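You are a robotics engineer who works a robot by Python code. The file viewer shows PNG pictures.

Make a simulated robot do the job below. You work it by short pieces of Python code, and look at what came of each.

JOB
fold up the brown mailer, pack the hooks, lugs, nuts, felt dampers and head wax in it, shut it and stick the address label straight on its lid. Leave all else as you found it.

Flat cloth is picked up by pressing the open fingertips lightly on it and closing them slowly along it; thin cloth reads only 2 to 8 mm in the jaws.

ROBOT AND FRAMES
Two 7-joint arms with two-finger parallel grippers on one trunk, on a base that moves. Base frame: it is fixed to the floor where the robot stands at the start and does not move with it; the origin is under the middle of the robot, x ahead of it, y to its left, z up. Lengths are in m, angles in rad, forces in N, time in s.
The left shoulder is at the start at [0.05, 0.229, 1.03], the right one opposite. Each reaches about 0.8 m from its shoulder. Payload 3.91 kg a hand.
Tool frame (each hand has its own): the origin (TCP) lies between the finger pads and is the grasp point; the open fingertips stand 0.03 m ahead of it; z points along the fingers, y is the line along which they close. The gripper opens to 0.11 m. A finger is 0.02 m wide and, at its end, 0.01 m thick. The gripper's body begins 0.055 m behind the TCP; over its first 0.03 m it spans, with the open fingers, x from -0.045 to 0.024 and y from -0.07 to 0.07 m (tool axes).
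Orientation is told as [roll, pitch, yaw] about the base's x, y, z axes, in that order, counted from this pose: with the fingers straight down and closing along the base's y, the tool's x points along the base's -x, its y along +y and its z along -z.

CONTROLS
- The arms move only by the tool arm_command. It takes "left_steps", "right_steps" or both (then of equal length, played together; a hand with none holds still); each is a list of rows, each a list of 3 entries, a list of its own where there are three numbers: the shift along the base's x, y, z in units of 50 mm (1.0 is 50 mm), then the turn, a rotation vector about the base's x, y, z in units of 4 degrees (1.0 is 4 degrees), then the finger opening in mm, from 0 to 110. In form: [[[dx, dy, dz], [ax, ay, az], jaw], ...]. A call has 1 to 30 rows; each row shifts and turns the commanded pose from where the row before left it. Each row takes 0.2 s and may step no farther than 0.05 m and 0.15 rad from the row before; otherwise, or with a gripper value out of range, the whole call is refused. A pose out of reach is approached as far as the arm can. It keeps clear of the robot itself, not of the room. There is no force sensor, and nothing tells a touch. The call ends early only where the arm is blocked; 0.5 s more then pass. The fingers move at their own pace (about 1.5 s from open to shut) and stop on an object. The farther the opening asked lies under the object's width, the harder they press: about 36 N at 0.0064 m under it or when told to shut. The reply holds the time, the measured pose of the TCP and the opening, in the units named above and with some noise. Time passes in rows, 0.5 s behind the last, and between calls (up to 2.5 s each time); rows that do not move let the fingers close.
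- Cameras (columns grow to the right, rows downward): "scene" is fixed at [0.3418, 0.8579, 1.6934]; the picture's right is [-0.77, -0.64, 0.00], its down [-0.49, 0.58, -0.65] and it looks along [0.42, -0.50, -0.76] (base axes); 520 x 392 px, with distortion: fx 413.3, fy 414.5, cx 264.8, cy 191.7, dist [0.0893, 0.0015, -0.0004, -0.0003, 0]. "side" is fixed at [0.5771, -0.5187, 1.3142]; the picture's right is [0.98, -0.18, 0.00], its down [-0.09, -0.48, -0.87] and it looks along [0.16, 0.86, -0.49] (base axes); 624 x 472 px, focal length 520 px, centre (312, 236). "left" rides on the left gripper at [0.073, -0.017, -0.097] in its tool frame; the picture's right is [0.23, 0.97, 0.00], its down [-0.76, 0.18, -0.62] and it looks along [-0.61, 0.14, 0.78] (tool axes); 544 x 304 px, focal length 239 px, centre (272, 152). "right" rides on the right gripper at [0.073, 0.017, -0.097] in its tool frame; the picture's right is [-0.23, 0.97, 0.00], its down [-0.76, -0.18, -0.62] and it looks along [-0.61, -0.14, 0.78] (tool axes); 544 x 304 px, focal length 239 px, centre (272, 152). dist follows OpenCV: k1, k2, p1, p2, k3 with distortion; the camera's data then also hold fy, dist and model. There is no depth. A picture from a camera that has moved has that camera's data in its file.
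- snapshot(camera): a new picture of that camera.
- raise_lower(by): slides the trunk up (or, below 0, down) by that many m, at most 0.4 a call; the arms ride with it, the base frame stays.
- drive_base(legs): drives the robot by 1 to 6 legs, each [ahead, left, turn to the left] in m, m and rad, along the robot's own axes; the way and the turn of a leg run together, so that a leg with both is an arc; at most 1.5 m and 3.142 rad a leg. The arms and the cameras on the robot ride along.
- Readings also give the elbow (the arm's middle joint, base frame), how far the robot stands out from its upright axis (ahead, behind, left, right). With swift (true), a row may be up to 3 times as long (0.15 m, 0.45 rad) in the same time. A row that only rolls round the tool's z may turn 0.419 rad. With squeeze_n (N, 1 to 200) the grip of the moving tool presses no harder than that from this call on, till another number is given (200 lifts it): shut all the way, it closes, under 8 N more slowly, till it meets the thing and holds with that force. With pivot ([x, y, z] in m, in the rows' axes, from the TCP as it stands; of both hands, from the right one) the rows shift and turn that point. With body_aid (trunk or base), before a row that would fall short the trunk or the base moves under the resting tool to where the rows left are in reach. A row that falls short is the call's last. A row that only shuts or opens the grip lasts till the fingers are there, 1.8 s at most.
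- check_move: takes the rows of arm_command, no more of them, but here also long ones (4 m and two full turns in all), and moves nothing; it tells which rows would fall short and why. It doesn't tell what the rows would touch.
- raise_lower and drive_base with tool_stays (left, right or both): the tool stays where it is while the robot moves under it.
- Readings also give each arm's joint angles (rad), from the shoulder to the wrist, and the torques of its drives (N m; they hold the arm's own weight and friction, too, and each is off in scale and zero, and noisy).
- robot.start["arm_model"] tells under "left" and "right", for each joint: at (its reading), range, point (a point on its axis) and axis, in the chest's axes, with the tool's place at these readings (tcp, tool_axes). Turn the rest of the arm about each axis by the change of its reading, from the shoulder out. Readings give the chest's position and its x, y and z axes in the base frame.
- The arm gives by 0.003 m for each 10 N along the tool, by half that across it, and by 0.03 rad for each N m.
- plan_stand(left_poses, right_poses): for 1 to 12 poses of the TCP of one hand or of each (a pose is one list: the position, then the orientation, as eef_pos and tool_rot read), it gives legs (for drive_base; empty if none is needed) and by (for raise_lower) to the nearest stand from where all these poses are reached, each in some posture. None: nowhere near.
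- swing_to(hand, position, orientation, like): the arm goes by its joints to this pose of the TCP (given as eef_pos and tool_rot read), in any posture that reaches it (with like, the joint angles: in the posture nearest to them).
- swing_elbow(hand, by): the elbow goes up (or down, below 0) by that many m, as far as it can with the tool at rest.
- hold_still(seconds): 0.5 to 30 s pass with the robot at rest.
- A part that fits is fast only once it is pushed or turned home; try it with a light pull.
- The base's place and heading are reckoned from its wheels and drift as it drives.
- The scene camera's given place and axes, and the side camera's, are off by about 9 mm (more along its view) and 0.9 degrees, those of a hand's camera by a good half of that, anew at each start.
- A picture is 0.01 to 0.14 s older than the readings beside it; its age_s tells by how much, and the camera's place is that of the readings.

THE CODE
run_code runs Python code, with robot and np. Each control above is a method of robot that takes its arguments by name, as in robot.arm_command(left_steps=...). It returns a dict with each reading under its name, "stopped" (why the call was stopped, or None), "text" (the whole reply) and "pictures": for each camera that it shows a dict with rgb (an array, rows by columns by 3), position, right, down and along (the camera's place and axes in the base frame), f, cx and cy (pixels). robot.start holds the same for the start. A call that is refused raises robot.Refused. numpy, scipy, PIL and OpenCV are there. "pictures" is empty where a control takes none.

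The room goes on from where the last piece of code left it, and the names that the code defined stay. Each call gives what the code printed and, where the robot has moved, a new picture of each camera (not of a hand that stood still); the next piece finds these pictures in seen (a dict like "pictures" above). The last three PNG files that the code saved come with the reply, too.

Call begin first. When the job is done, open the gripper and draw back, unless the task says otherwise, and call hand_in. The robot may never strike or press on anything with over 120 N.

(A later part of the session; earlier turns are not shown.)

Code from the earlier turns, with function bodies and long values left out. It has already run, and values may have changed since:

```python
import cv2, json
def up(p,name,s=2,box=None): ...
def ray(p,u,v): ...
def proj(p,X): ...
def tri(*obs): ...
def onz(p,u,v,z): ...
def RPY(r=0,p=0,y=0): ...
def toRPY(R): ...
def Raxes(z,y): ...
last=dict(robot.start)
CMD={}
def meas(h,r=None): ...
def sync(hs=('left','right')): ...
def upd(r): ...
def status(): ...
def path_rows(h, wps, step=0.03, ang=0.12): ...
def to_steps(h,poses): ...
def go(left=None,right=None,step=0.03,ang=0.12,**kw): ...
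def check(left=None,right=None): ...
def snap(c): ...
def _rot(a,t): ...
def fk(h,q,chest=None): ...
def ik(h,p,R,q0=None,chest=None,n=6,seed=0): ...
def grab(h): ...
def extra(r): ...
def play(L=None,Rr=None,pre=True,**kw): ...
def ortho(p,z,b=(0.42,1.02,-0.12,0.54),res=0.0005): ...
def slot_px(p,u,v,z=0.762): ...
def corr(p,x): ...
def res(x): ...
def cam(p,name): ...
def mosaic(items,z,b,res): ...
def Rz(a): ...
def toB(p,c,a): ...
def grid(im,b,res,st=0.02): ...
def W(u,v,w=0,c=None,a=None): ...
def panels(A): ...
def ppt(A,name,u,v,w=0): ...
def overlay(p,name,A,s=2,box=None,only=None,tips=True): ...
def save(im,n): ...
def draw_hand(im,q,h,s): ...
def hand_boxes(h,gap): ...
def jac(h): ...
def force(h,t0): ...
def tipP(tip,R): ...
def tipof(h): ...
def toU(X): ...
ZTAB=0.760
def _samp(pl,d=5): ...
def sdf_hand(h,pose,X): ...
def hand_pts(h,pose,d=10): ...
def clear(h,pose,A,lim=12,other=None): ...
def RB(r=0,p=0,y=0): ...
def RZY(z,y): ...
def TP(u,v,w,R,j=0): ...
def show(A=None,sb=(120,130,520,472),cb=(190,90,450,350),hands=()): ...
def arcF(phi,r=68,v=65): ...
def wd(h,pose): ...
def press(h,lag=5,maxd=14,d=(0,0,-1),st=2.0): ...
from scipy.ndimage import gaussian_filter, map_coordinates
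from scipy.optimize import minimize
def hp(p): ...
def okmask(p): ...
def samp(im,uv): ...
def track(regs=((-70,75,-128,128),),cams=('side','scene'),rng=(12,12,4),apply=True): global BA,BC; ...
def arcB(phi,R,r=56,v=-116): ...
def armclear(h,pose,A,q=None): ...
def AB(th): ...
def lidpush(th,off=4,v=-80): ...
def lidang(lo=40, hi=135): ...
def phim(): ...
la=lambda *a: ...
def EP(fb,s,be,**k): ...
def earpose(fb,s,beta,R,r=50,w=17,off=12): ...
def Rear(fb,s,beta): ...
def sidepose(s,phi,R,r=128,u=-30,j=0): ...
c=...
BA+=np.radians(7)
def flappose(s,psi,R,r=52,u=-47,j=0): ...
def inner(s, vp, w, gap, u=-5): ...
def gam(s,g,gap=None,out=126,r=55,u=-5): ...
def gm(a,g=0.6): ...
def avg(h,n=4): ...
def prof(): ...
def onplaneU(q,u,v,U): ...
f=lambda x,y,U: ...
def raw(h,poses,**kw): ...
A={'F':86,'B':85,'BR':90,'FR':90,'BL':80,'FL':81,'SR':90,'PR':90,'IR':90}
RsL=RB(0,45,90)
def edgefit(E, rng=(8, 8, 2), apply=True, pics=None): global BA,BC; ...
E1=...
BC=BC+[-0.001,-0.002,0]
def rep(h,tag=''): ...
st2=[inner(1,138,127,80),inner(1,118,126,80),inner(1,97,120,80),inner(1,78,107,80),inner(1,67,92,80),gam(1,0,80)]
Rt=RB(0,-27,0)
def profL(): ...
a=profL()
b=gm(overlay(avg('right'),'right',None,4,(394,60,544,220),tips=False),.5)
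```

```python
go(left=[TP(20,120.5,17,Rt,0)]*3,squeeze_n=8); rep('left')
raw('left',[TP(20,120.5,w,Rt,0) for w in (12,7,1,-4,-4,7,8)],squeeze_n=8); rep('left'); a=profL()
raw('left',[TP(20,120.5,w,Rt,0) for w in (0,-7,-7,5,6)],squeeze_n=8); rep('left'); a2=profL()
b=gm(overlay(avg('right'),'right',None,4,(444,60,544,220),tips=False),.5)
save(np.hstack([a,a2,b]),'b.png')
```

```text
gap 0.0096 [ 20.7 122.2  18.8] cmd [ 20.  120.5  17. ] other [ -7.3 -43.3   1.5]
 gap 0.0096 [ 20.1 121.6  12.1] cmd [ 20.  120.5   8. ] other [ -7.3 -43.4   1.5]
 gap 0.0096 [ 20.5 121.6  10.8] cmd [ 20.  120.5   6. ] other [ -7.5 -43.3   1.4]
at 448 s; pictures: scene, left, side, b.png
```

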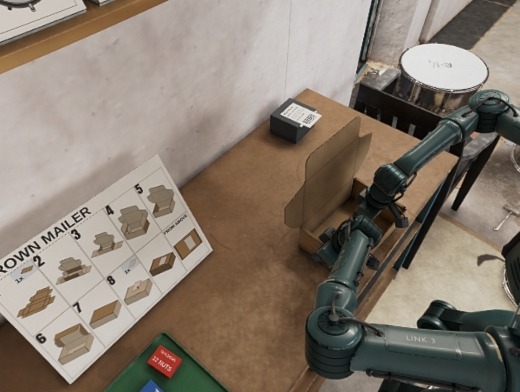

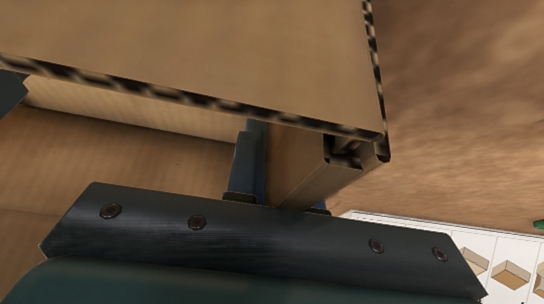

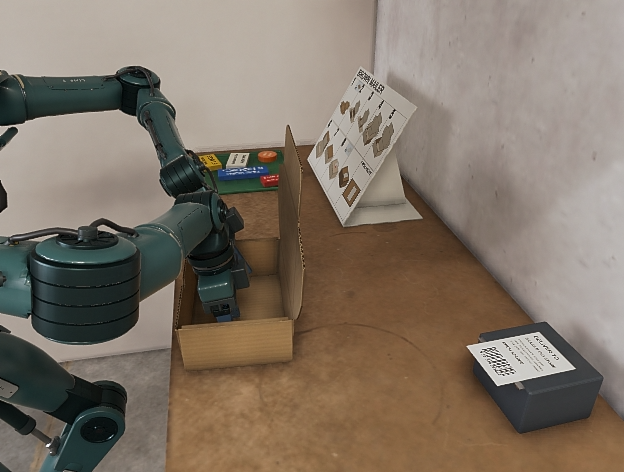

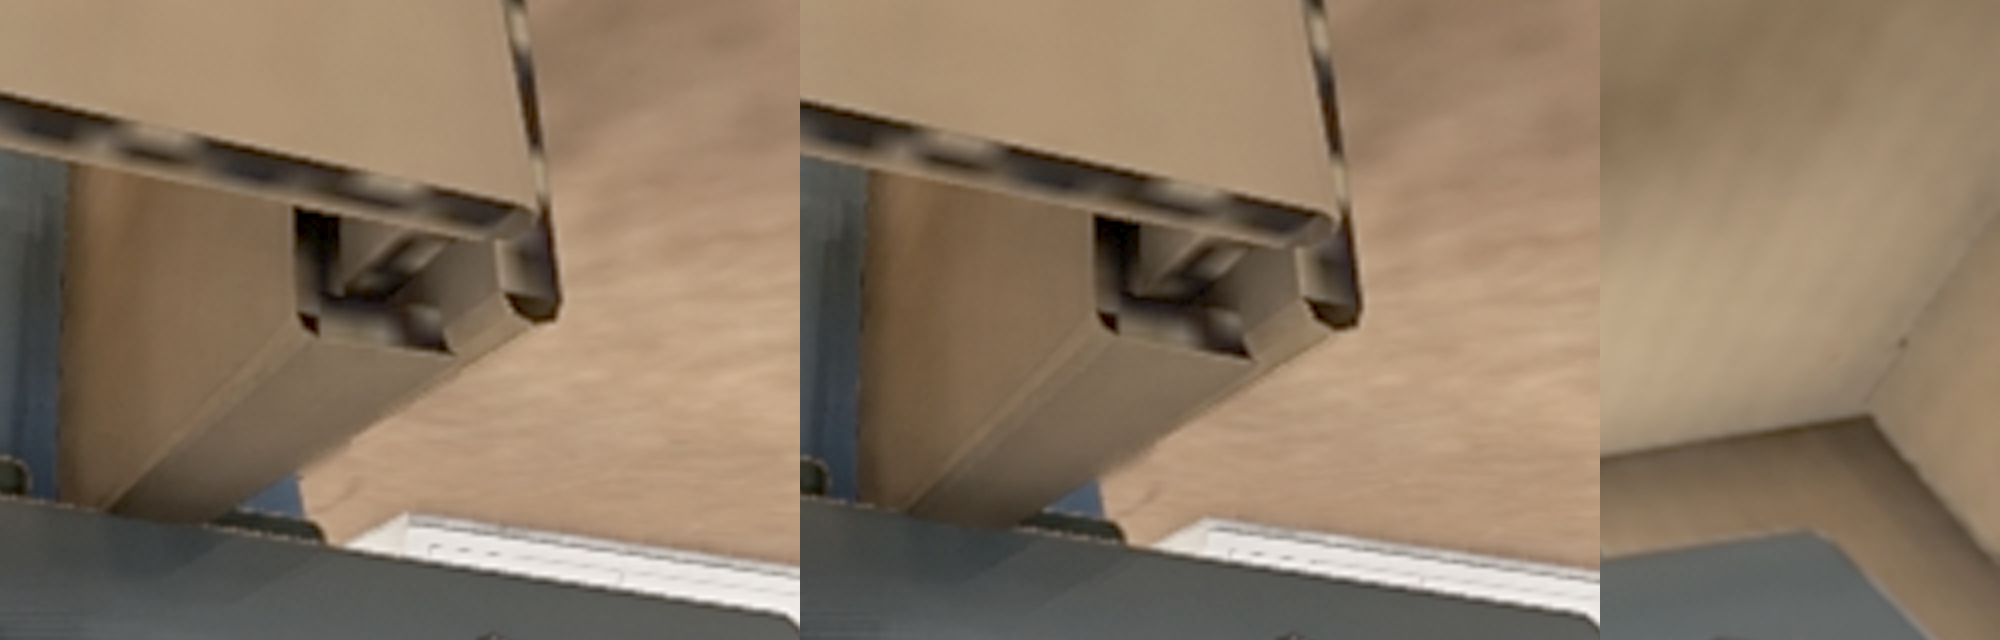

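```python
robot.hold_still(seconds=3)
go(left=[TP(20,121,8,Rt,16)]*2,squeeze_n=200); go(left=[TP(20,121,16,Rt,30)]*2)
go(left=[TP(20,121,100,Rt,34)],step=0.015)
go(right=[TP(-5,-45,105,RB(0,-8,0),70)],step=0.02)
edgefit(E1,rng=(4,4,1.4))
go(left=[TP(-20,260,150,RB(0,0,0),110)],right=[TP(20,-118,105,Rt,30),TP(20,-118,20,Rt,30)],step=0.02)
go(right=[TP(20,-119,14,Rt,16)]*2); rep('right'); a=prof()
raw('right',[TP(20,-119,w,Rt,16) for w in (8,0,-9,-9,5,6)]); rep('right'); a2=prof()
save(np.hstack([a,a2]),'b.png')
```

```text
edgefit shift [1.12 2.94 0.05] score 0.110
BC [0.5798 0.196  0.7622] BA -2.95
 gap 0.0159 [  18.7 -118.1   16.6] cmd [  20. -119.   14.] other [-19.7 261.6 150.2]
 gap 0.0162 [  18.8 -117.7   12.4] cmd [  20. -119.    6.] other [-20.1 261.7 150.1]
at 461 s; pictures: scene, right, left, side, b.png
```

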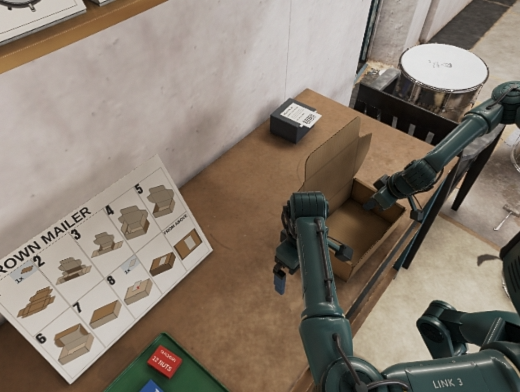

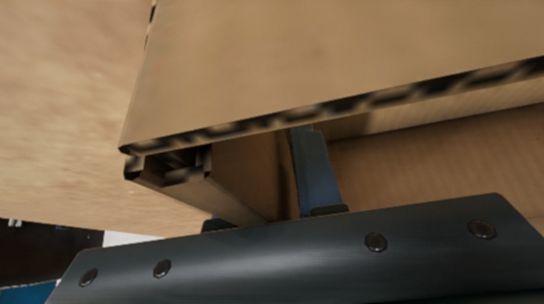

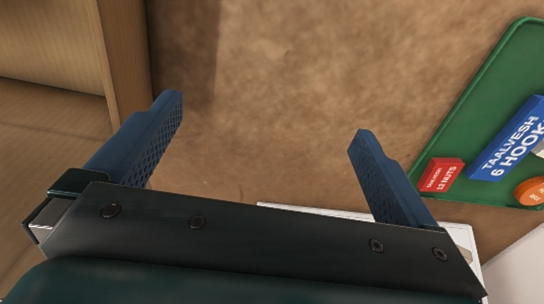

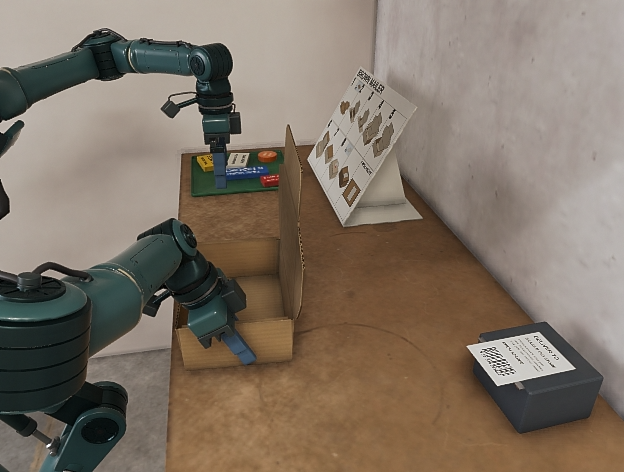

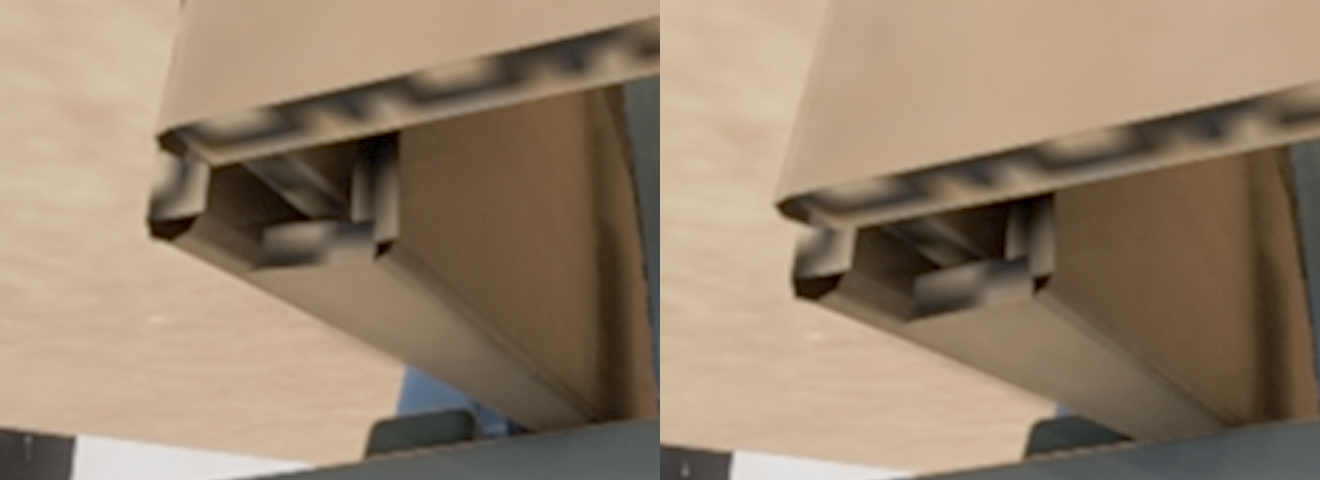

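```python
A={'F':88,'B':86,'BR':90,'FR':90,'BL':90,'FL':90,'SR':90,'PR':90,'IR':90,'SL':90,'PL':90,'IL':90}
go(right=[TP(20,-119,16,Rt,30)]*2); go(right=[TP(20,-118,105,Rt,34)],step=0.02)
go(right=[TP(0,-240,170,RB(0,0,-10),110)])
TR=[]
for pos,o in [((0.54,0.70,0.93),(0,-5,35)),((0.55,0.80,0.92),(0,-8,20)),((0.62,0.74,0.90),(0,-12,50))]:
    go(left=(pos,RPY(*o),110)); robot.hold_still(seconds=0.5); TR.append(avg('left',2))
status()
B2=(0.46,0.80,0.66,1.04)
ims=[grid(ortho(cam(p,'left'),0.785,B2,0.0006),B2,0.0006,0.04) for p in TR]
save(np.hstack(ims),'a.png'); save(np.hstack([p['rgb'][::-1,::-1] for p in TR]),'b.png')
```

```text
left pos [0.6192 0.7396 0.899 ] rpy [ -0.1 -12.1  50.3] gap 0.1095 err mm [-0.8 -0.4 -1. ] q [ 1.58  1.18 -1.56  1.24  1.4  -1.46  0.94] elb [0.295, 0.7072, 1.0782]
right pos [ 0.5659 -0.0427  0.9627] rpy [  0.2  -0.5 -12.8] gap 0.1097 err mm [-1.5  1.   0.5] q [ 1.78  0.9  -1.61  1.78 -1.42  1.66 -2.03] elb [0.3615, -0.2604, 1.1223]
t 471.4 base [0.1073, 0.1981, 0.006] chest [0.1074, 0.1995, 1.0765]
at 472 s; pictures: scene, right, left, side, a.png, b.png
```

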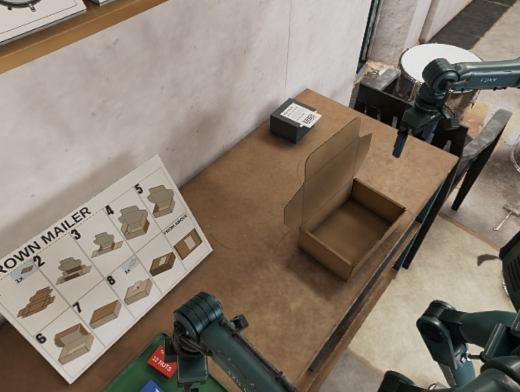

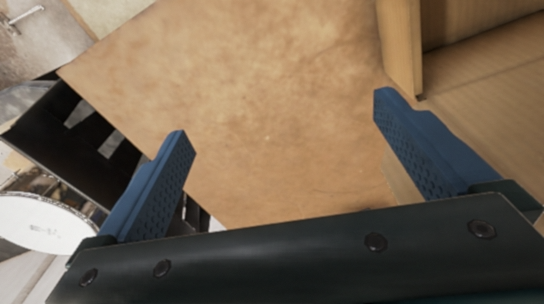

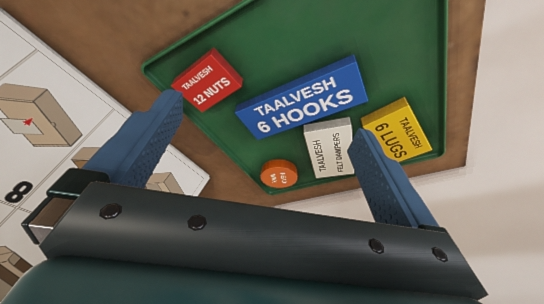

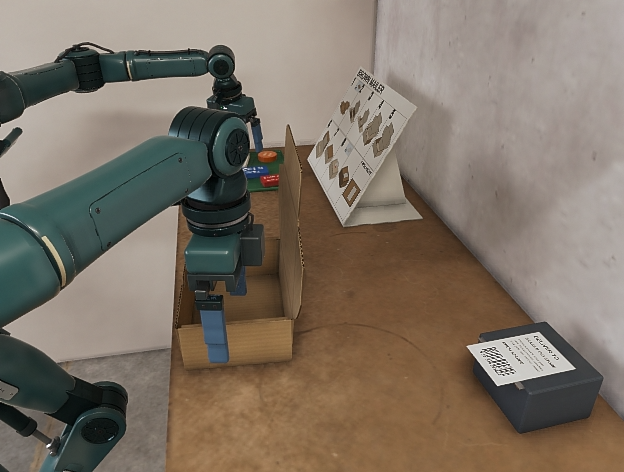

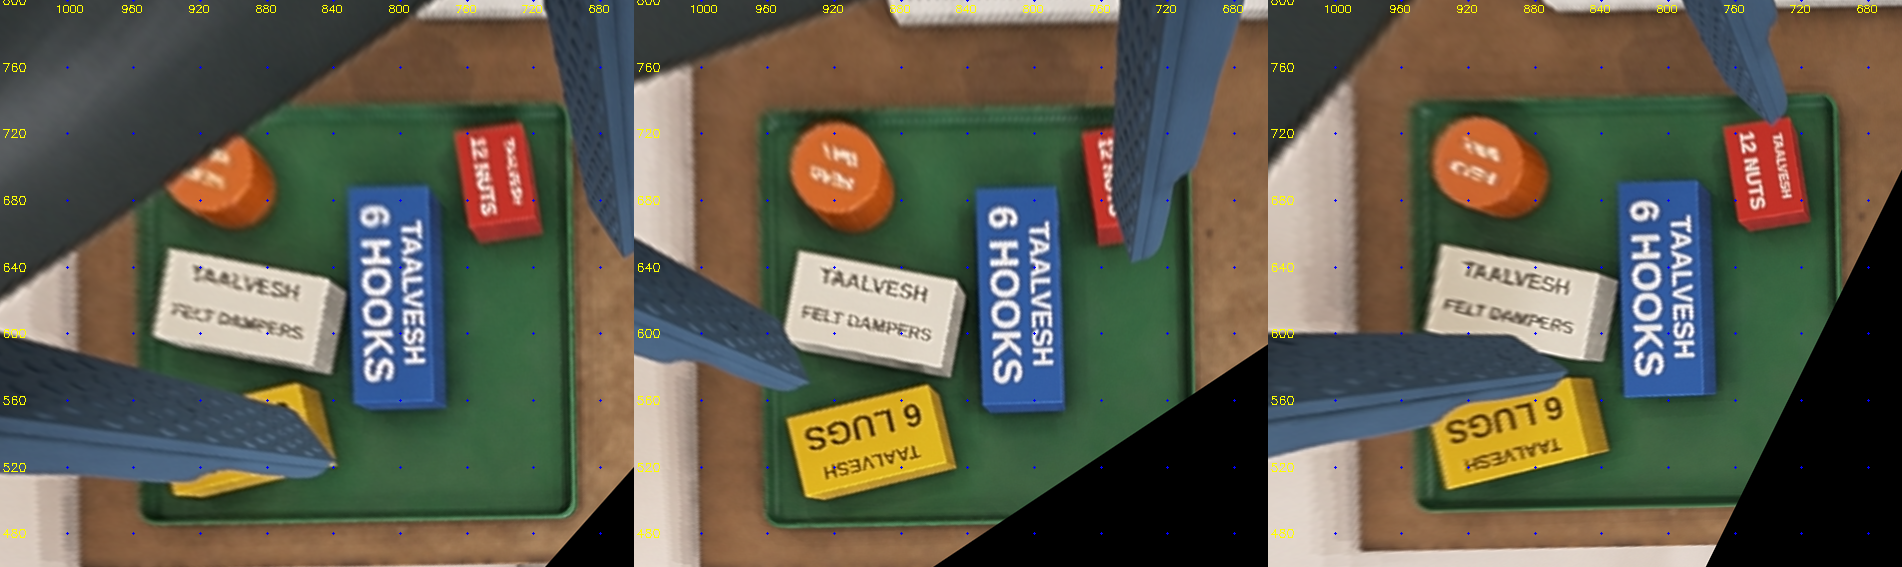

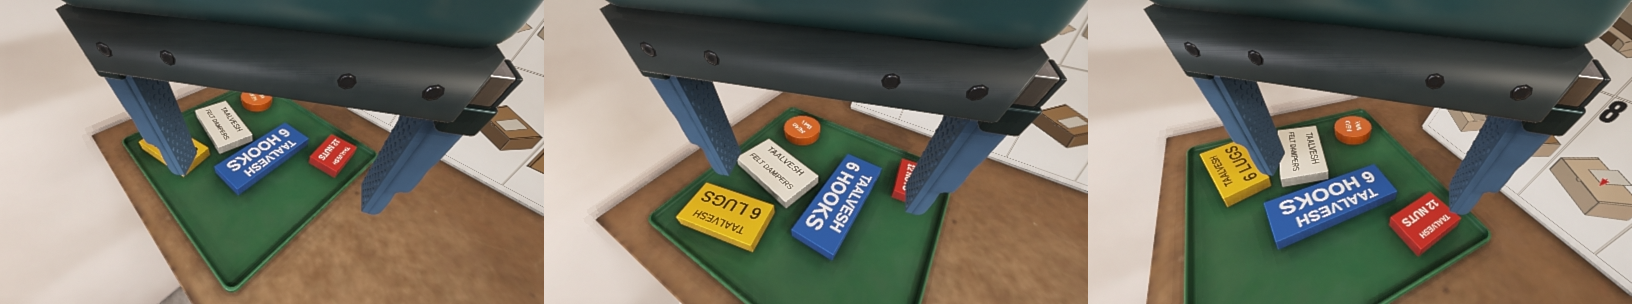

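```python
def opx(k,j,i,B=B2,res=0.0006,z=0.785):
    q=cam(TR[k],'left'); return (q,*proj(q,[B[1]-i*res,B[3]-(j-634*k)*res,z])[0])
C={'hooks':[[(0,349,187),(1,976,188),(2,1618,182)],[(0,429,185),(1,1056,186),(2,1699,181)],[(0,433,399),(1,1060,400),(2,1703,392)],[(0,352,401),(1,980,402),(2,1622,394)]],
'dampers':[[(0,168,248),(1,799,250),(2,1440,244)],[(0,330,278),(1,958,281),(2,1600,273)],[(0,314,365),(1,942,367),(2,1584,358)],[(0,153,335),(1,783,337),(2,1424,330)]],
'lugs':[[(1,786,417),(2,1428,411)],[(1,928,385),(2,1569,378)],[(1,946,463),(2,1588,455)],[(1,805,496),(2,1446,489)]],
'nuts':[[(0,455,130),(2,1724,127)],[(0,522,122),(2,1791,118)],[(0,534,222),(2,1803,215)],[(0,467,230),(2,1735,223)]],
'wax':[[(1,835,165),(2,1477,160)]]}
IT={}
for n,L in C.items():
    X=np.array([tri(*[opx(*o) for o in obs])[0] for obs in L]); IT[n]=X; print(n,X.round(4).tolist())
    if len(X)==4: print('  centre',X.mean(0),'sides',[round(float(np.linalg.norm(X[i]-X[(i+1)%4]))*1000,1) for i in range(4)],'dirs',[round(float(np.degrees(np.arctan2(*(X[i]-X[(i+1)%4])[1::-1]))),1) for i in range(4)])
```

```text
hooks [[0.6963, 0.8384, 0.7756], [0.6975, 0.7883, 0.7754], [0.5643, 0.7861, 0.7746], [0.5628, 0.8363, 0.7753]]
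  centre [0.6302 0.8123 0.7752] sides [50.1, 133.3, 50.2, 133.5] dirs [91.4, 0.9, -88.4, -179.1]
dampers [[0.6565, 0.948, 0.7775], [0.6392, 0.8501, 0.7752], [0.5854, 0.8606, 0.7747], [0.603, 0.9585, 0.7768]]
  centre [0.621  0.9043 0.776 ] sides [99.4, 54.8, 99.5, 54.5] dirs [80.0, -11.0, -100.2, 168.9]
lugs [[0.5527, 0.9558, 0.7771], [0.5731, 0.8681, 0.7765], [0.5247, 0.8573, 0.7754], [0.5038, 0.9443, 0.777]]
  centre [0.5386 0.9064 0.7765] sides [90.0, 49.6, 89.5, 50.2] dirs [103.1, 12.6, -76.5, -166.8]
nuts [[0.7306, 0.7715, 0.7765], [0.7383, 0.7308, 0.7738], [0.679, 0.7247, 0.7693], [0.6734, 0.7677, 0.7702]]
  centre [0.7053 0.7487 0.7724] sides [41.6, 59.8, 43.4, 57.7] dirs [100.8, 5.8, -82.5, -176.2]
wax [[0.7096, 0.9256, 0.7768]]
at 472 s; pictures: none, as the robot has not moved
```

```python
r=upd(robot.raise_lower(by=-0.04,tool_stays='both')); sync()
ZI=0.777
def itemview(n,s=2):
    p=avg('left',2); q=cam(p,'left'); im=cv2.resize(p['rgb'],None,fx=s,fy=s,interpolation=cv2.INTER_CUBIC)
    X=IT[n].copy(); X[:,2]=ZI
    if len(X)==1: X=X+0.027*np.array([[np.cos(t),np.sin(t),0] for t in np.linspace(0,6.28,24)])
    cv2.polylines(im,[np.round(proj(q,X)*s).astype(np.int32)],True,(0,255,255),1,cv2.LINE_AA)
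    return p,im
def fingers_on(im,B,res,pose):
    p,R,j=pose; g=j/2000
    for sg in (1,-1):
        X=np.array([p+R@np.array([x,sg*y,.03]) for x,y in ((-.01,g),(.01,g),(.01,g+.01),(-.01,g+.01))])
        cv2.polylines(im,[np.round(np.c_[(B[3]-X[:,1])/res,(B[1]-X[:,0])/res]).astype(np.int32)],True,(255,0,255),1,cv2.LINE_AA)
    return im
def hover(xy,yaw,pitch,gap,h=0.06):
    R=RPY(0,pitch,yaw); G=(tipP([xy[0],xy[1],0.769],R),R,gap)
    go(left=[(G[0]+[0,0,0.11],R,gap),(G[0]+[0,0,h],R,gap)])
    p=avg('left',2); B=(xy[0]-.11,xy[0]+.11,xy[1]-.11,xy[1]+.11)
    save(fingers_on(grid(ortho(cam(p,'left'),ZI,B,0.0003),B,0.0003,0.02),B,0.0003,G),'a.png'); status()
    return G
G=hover((0.658,0.8125),1,-20,62)
```

```text
left pos [0.6479 0.8113 0.8573] rpy [ -0.3 -20.1   1.1] gap 0.0623 err mm [ 0.2 -1.   0.1] q [ 1.49  1.14 -1.43  0.84  1.61 -1.26 -0.3 ] elb [0.302, 0.701, 1.0274]
right pos [ 0.5674 -0.0426  0.9618] rpy [  0.3  -0.4 -12.8] gap 0.1097 err mm [-0.1 -0.1 -0.3] q [ 1.85  0.89 -1.58  1.74 -1.36  1.74 -2.04] elb [0.3637, -0.2559, 1.0973]
t 475.7 base [0.1073, 0.1981, 0.006] chest [0.1072, 0.1985, 1.0392]
at 476 s; pictures: scene, left, side, a.png
```

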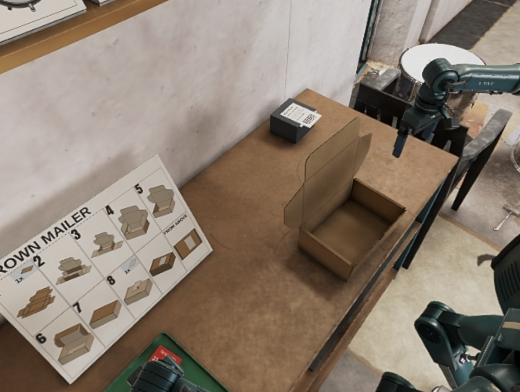

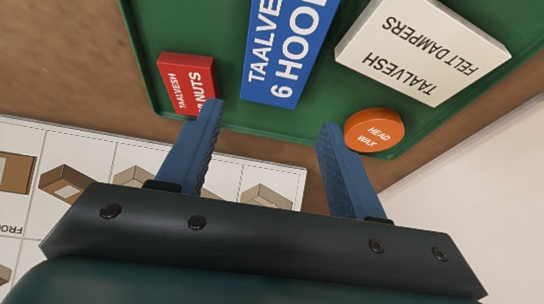

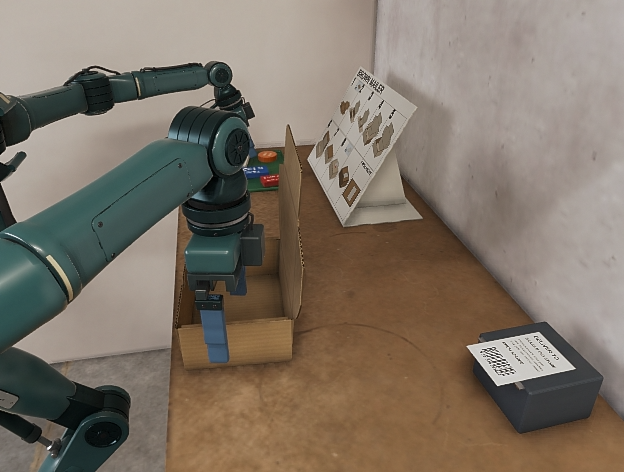

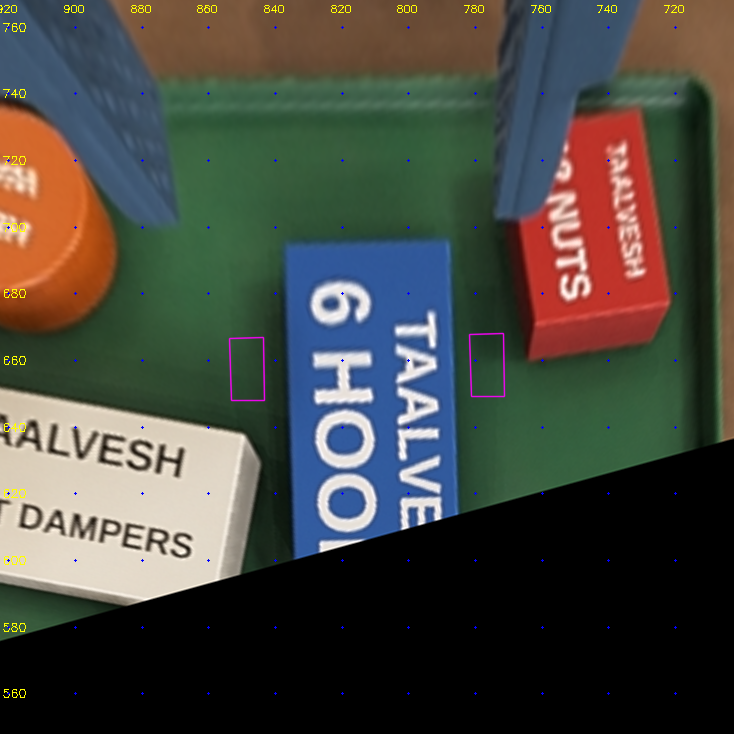

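```python
def grasp(G,dxy=(0,0),sq=25):
    p,R,j=G; p=p+[dxy[0],dxy[1],0]
    go(left=[(p+[0,0,0.02],R,j)],step=0.02); go(left=[(p+[0,0,0.001],R,j)],step=0.007)
    t0=np.array(last['left_joint torques'])
    for k in range(4):
        go(left=[(CMD['left'][0]+[0,0,-0.002],)]); e=(meas('left')[0]-CMD['left'][0])[2]*1000
        print(' tip z %.4f lag %.1f'%(tipof('left')[2],e),force('left',t0).round(1))
        if e>2.2: break
    zt=tipof('left')[2]; go(left=[(CMD['left'][0]+[0,0,e/1000+0.002],)])
    go(left=[(None,None,0)],squeeze_n=sq); go(left=[(None,None,0)]*2)
    print('gap',last['left_finger_gap'],'tip',tipof('left')); zg=tipof('left')[2]
    go(left=[(CMD['left'][0]+[0,0,0.03],)],step=0.01); go(left=[(CMD['left'][0]+[0,0,0.10],)],step=0.025)
    print('gap',last['left_finger_gap']); return zg
zg=grasp(G,(0,-0.001))
```

```text
tip z 0.7685 lag 0.5 [ 3.2  1.5 -2.5]
 tip z 0.7681 lag 2.1 [ 1.6  0.9 -3.8]
 tip z 0.7681 lag 4.0 [ 1.   1.4 -7.4]
gap 0.0495 tip [0.6585 0.8121 0.7694]
gap 0.0495
at 483 s; pictures: scene, left, side
```

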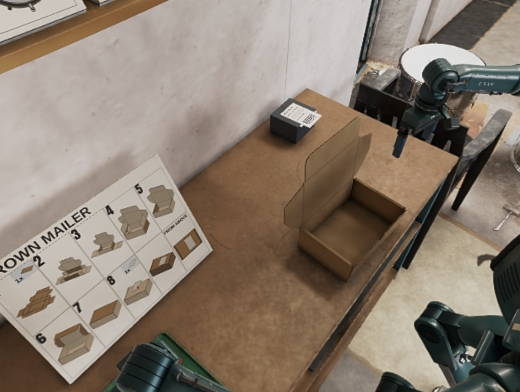

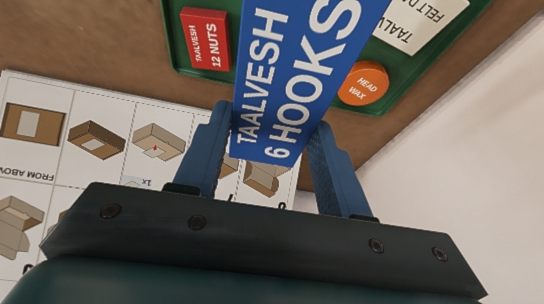

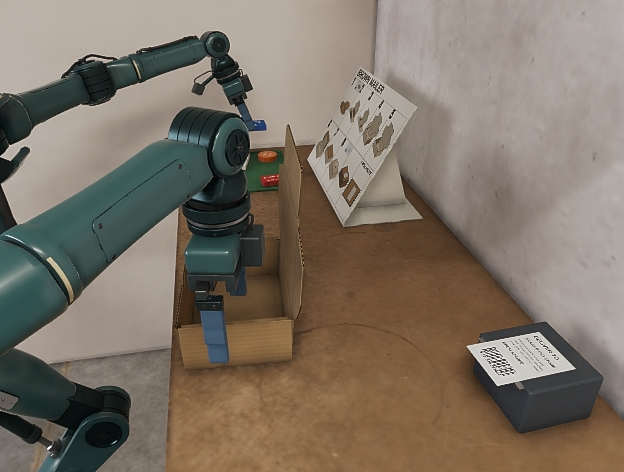

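```python
import inspect
status()
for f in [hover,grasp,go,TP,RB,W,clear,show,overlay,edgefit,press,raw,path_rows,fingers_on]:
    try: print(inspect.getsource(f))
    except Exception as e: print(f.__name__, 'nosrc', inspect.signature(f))
print(IT, ZI, ZTAB, A, BC, BA)
show(A,hands=('left',))
```

```text
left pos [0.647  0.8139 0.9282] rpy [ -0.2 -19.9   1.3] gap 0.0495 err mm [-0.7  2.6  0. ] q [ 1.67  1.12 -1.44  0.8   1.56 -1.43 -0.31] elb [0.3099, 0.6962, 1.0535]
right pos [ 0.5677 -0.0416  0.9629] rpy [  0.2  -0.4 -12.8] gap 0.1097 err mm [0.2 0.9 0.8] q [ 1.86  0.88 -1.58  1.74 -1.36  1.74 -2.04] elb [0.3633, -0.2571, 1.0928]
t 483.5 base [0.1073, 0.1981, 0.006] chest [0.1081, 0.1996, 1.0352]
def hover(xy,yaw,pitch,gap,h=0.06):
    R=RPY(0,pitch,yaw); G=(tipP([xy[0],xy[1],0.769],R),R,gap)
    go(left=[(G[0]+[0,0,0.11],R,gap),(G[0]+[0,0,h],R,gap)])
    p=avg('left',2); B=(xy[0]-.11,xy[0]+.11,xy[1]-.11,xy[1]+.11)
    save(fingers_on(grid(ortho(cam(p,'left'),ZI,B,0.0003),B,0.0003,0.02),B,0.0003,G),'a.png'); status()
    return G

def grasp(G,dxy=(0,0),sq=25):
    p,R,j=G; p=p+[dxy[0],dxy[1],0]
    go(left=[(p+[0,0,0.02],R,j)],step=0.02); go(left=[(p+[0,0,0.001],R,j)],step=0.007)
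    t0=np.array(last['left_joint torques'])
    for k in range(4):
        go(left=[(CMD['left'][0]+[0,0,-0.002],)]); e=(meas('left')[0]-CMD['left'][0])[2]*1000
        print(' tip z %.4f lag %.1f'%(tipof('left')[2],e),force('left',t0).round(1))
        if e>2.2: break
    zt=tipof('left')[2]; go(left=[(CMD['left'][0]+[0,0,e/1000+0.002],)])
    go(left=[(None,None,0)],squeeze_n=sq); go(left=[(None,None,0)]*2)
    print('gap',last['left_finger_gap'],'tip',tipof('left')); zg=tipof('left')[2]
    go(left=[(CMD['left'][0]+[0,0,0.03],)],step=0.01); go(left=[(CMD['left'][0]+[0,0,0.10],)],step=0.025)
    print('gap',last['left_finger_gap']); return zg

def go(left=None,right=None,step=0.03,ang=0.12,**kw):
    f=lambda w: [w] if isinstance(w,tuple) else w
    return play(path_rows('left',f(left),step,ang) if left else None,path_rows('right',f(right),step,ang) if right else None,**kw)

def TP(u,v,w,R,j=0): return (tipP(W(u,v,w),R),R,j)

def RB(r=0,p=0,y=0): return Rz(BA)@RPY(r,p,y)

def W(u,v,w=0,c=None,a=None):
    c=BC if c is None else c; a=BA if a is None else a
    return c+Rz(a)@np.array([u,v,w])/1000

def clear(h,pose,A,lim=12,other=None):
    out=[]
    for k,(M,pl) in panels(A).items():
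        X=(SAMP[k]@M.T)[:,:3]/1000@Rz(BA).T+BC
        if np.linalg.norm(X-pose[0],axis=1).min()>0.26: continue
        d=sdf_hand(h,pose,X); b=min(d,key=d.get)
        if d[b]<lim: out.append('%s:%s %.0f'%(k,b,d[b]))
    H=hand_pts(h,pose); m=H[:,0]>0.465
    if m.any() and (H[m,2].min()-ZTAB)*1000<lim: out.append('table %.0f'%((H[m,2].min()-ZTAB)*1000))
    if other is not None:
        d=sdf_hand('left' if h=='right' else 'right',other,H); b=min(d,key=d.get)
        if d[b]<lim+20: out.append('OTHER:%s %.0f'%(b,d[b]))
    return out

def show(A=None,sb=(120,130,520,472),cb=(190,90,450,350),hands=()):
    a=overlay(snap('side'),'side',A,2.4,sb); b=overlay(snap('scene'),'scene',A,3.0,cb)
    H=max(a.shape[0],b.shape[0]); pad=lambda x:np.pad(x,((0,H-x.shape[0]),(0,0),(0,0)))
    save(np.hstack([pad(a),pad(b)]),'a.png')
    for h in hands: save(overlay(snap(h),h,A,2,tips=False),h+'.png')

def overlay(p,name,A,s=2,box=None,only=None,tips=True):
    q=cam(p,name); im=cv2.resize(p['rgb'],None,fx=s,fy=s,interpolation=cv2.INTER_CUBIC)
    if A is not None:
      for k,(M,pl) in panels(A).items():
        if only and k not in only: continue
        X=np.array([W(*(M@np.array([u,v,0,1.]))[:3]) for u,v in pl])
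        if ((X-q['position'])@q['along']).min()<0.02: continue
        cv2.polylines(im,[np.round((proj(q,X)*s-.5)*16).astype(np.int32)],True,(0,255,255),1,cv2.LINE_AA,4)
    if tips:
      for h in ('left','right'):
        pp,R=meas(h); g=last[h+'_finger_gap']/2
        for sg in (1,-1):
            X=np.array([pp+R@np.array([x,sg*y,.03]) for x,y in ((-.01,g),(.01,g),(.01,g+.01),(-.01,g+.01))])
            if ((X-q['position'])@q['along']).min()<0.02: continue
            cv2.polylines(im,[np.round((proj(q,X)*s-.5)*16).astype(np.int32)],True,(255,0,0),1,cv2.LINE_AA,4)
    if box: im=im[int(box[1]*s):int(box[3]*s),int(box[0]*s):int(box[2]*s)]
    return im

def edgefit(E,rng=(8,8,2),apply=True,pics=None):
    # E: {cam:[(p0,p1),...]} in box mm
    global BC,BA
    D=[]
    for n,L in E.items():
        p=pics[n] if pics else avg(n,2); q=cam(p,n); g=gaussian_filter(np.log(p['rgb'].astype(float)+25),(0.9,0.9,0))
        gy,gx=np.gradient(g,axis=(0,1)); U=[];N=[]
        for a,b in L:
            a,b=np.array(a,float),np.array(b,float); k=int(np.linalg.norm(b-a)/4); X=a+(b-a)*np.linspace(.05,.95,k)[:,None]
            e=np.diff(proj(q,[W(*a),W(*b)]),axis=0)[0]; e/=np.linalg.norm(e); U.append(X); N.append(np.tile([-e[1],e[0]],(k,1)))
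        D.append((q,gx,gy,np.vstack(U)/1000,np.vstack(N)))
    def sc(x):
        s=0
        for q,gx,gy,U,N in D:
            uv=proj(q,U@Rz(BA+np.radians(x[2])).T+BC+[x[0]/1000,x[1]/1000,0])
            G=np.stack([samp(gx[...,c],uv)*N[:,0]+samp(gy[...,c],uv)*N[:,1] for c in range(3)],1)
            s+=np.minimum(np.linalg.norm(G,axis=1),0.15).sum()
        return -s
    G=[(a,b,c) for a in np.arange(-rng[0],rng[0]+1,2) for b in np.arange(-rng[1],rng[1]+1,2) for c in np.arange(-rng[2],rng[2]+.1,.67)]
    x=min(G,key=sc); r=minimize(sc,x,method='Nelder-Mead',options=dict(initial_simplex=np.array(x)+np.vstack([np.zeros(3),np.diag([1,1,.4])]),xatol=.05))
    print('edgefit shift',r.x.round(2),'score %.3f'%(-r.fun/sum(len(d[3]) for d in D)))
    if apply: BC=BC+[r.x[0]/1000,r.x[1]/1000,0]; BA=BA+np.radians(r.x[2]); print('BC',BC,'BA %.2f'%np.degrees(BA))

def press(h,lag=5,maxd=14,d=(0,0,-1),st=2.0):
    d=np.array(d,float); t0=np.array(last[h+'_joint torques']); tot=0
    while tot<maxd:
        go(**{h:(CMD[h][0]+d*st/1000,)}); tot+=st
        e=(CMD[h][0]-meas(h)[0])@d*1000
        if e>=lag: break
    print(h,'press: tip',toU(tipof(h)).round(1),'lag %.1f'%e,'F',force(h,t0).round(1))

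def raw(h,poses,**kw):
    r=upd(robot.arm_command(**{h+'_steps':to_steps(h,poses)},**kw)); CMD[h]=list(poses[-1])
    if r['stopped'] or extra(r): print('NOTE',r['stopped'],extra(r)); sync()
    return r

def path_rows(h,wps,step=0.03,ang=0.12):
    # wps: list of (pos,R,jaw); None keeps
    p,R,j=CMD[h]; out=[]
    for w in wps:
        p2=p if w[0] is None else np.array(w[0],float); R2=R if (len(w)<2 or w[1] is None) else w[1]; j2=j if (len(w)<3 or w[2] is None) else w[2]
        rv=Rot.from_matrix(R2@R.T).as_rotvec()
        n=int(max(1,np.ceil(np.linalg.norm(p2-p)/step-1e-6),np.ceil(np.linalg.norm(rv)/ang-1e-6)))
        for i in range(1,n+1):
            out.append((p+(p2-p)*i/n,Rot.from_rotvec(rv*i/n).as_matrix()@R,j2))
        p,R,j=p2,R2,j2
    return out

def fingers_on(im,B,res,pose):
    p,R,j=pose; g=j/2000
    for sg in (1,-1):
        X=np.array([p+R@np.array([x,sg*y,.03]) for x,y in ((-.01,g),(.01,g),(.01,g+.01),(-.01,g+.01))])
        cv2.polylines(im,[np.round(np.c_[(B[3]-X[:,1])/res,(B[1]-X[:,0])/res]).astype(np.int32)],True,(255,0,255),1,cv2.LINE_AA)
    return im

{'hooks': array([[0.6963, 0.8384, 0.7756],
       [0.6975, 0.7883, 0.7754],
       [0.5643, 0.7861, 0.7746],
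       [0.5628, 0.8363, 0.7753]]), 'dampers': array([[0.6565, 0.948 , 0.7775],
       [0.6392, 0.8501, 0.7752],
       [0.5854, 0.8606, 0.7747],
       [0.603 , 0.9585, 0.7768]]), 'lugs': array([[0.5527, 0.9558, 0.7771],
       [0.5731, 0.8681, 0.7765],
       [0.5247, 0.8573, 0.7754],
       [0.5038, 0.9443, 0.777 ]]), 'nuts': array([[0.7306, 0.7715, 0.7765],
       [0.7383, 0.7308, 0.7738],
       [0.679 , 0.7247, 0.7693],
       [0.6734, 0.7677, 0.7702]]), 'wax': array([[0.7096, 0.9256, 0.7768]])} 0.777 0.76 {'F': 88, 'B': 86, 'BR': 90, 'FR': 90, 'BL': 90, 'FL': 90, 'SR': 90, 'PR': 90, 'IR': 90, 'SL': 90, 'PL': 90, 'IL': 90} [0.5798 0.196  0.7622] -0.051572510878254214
at 483 s; pictures: a.png, left.png
```

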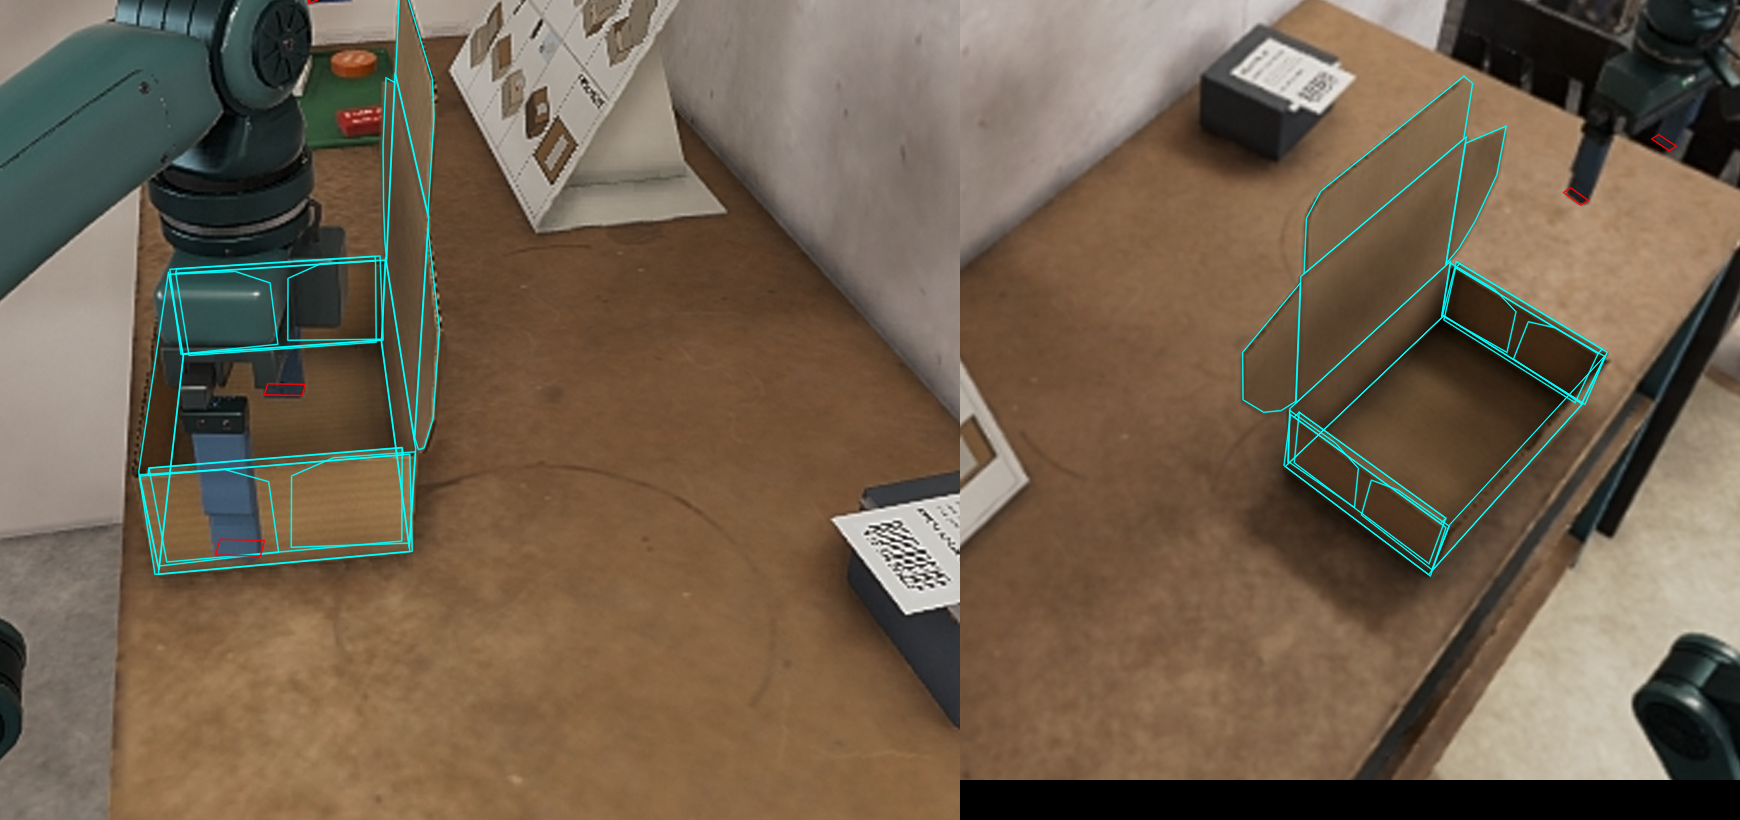

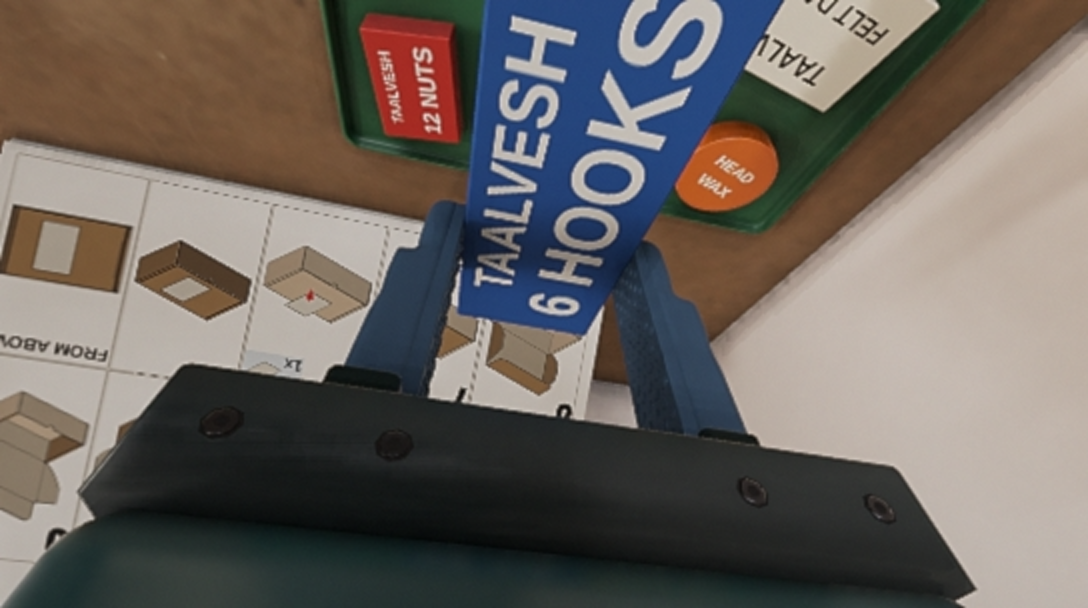

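```python
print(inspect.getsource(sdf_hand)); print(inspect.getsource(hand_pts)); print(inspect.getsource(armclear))
R=RB(0,-20,0)
for v in (-68,-60,-50,-40,0,68):
    P=TP(34,v,5.5,R,55); print(v,clear('left',P,A,lim=15), 'wd',wd('left',P))
p=snap('left'); q=cam(p,'left')
zt=tipof('left')[2]+(0.7755-zg)
c=np.array([onz(q,np.array(uv)/2.,zt) for uv in [(459,314),(587,334),(485,0),(782,0)]]).reshape(-1,3)
print(c-tipof('left'))
```

```text
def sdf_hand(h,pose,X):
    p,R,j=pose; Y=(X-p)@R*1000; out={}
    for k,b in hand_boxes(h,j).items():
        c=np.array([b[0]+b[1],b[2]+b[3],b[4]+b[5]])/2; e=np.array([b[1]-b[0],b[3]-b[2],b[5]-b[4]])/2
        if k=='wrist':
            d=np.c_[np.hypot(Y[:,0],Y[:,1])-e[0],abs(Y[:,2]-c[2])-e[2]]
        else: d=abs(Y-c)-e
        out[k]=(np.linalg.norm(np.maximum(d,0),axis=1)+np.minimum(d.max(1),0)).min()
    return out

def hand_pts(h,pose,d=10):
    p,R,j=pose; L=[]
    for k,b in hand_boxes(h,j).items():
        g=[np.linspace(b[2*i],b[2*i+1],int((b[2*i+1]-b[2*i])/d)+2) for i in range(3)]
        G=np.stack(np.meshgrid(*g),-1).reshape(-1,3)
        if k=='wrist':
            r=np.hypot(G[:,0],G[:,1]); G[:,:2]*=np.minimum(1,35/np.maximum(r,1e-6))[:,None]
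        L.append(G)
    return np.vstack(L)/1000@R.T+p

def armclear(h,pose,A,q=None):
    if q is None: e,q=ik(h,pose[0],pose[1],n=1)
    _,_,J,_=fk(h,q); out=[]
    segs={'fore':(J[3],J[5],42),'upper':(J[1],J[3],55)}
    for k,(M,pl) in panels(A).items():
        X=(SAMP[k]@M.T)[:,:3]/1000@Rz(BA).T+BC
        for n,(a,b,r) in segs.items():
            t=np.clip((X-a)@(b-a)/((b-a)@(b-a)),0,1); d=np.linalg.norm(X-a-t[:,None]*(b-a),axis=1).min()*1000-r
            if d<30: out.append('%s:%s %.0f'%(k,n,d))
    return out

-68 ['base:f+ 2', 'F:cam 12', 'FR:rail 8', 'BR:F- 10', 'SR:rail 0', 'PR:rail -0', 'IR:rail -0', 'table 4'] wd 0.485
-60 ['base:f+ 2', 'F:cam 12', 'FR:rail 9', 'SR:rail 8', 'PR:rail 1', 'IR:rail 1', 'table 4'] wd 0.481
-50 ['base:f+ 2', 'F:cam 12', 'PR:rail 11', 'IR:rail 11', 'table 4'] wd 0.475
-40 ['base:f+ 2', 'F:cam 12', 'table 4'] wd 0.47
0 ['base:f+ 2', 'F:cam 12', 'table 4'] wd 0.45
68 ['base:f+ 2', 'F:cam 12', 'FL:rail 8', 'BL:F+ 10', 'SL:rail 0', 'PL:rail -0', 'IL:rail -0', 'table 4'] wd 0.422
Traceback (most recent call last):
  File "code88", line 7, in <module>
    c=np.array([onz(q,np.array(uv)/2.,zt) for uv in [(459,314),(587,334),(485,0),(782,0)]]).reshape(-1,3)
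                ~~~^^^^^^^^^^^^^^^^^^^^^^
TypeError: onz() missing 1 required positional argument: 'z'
at 483 s; pictures: none, as the robot has not moved
```

```python
print(hand_boxes('left',55))
for pt in (-20,-15,-10,-5,0):
    for u in (34,10,-10):
        P=TP(u,68,5.5,RB(0,pt,0),60); print(pt,u,clear('left',P,A,lim=12),armclear('left',P,A))
c=np.array([onz(q,uv[0]/2.,uv[1]/2.,zt) for uv in [(459,314),(587,334),(485,0),(782,0)]]).reshape(-1,3)
print(c-tipof('left'))
```

```text
{'f+': (-10, 10, 27.5, 37.5, 5, 30), 'f-': (-10, 10, -37.5, -27.5, 5, 30), 'F+': (-12, 12, 27.5, 41.5, -55, 5), 'F-': (-12, 12, -41.5, -27.5, -55, 5), 'rail': (-24, 24, -56, 56, -72, -55), 'body': (-25, 25, -57, 57, -102, -72), 'conn': (-45, -25, -17, 17, -97, -57), 'wrist': (-35, 35, -35, 35, -225, -102), 'cam': (64, 96, -37, 3, -122, -90), 'stalk': (30, 75, -22, -2, -142, -110)}
-20 34 ['base:f- 2', 'FL:rail 8', 'BL:F+ 8', 'SL:rail 0', 'PL:rail -0', 'IL:rail -0', 'table 4'] []
-20 10 ['base:f+ 2', 'FL:rail 2', 'BL:F+ 8', 'SL:rail -0', 'PL:rail -1', 'IL:rail -1', 'table 4'] []
-20 -10 ['base:f+ 2', 'FL:rail 2', 'SL:rail -0', 'PL:rail -1', 'IL:rail -1', 'table 4'] []
-15 34 ['base:f- 3', 'BL:F+ 8', 'SL:rail 3', 'PL:rail 3', 'IL:rail 3', 'table 5'] []
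-15 10 ['base:f+ 3', 'FL:rail 7', 'BL:F+ 8', 'SL:rail 4', 'PL:rail 3', 'IL:rail 4', 'table 5'] []
-15 -10 ['base:f- 3', 'FL:rail 6', 'SL:rail 4', 'PL:rail 3', 'IL:rail 4', 'table 5'] []
-10 34 ['base:f- 4', 'BL:F+ 8', 'SL:rail 7', 'PL:F+ 5', 'IL:F+ 5', 'table 6'] []
-10 10 ['base:f+ 4', 'FL:F+ 8', 'BL:F+ 8', 'SL:rail 7', 'PL:F+ 5', 'IL:F+ 5', 'table 6'] []
-10 -10 ['base:f+ 4', 'FL:F+ 8', 'BL:F+ 11', 'SL:rail 7', 'PL:F+ 5', 'IL:F+ 5', 'table 6'] []
-5 34 ['base:f+ 5', 'BL:F+ 8', 'SL:rail 10', 'PL:F+ 5', 'IL:F+ 5', 'table 7'] []
-5 10 ['base:f+ 5', 'FL:F+ 8', 'BL:F+ 8', 'SL:rail 10', 'PL:F+ 5', 'IL:F+ 5', 'table 7'] []
-5 -10 ['base:f+ 5', 'FL:F+ 8', 'BL:F+ 10', 'SL:rail 10', 'PL:F+ 5', 'IL:F+ 5', 'table 7'] []
0 34 ['base:f+ 5', 'lid:conn 6', 'BL:F+ 8', 'SL:F+ 12', 'PL:F+ 5', 'IL:F+ 5', 'table 8'] ['lid:fore 18', 'tuck:fore 19']
0 10 ['base:f+ 5', 'FL:F+ 9', 'BL:F+ 8', 'SL:F+ 12', 'PL:F+ 5', 'IL:F+ 5', 'table 8'] []
0 -10 ['base:f+ 5', 'FL:F+ 8', 'BL:F+ 9', 'SL:F+ 12', 'PL:F+ 5', 'IL:F+ 5', 'table 8'] []
[[ 0.0409 -0.0236  0.0061]
 [ 0.0381  0.0254  0.0061]
 [-0.0708 -0.0286  0.0061]
 [-0.0844  0.0203  0.0061]]
at 483 s; pictures: none, as the robot has not moved
```

```python
go(right=[([0.42,-0.15,0.98],RPY(0,0,-12),110)],step=0.04)
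R=RB(0,-20,-1)
j=CMD['left'][2]
P=TP(31,-52,130,R,j)
print(P[0],clear('left',P,A),armclear('left',P,A))
go(left=[(np.array([0.60,0.60,0.95]),R),(np.array([P[0][0],0.36,0.95]),),(P[0],)],step=0.035)
status(); edgefit(E1,rng=(4,4,1)); show(A,hands=('left',))
```

```text
[0.5978 0.1432 0.9204] [] []
left pos [0.5979 0.1453 0.9217] rpy [  0.  -19.9  -4. ] gap 0.0495 err mm [0.1 2.1 1.3] q [ 1.71  0.1  -1.54  1.51  1.37 -1.54  1.33] elb [0.4646, 0.4422, 1.0844]
right pos [ 0.4196 -0.1488  0.9793] rpy [ -0.6  -0.2 -12.5] gap 0.1097 err mm [-0.4  1.2 -0.7] q [ 1.92  1.45 -1.45  2.19 -1.26  1.93 -2.13] elb [0.2127, -0.3337, 1.0605]
t 489.6 base [0.1073, 0.1981, 0.006] chest [0.108, 0.1983, 1.0365]
edgefit shift [ 0.3  -2.68 -0.08] score 0.089
BC [0.5801 0.1933 0.7622] BA -3.03
at 490 s; pictures: scene, right, left, side, a.png, left.png
```

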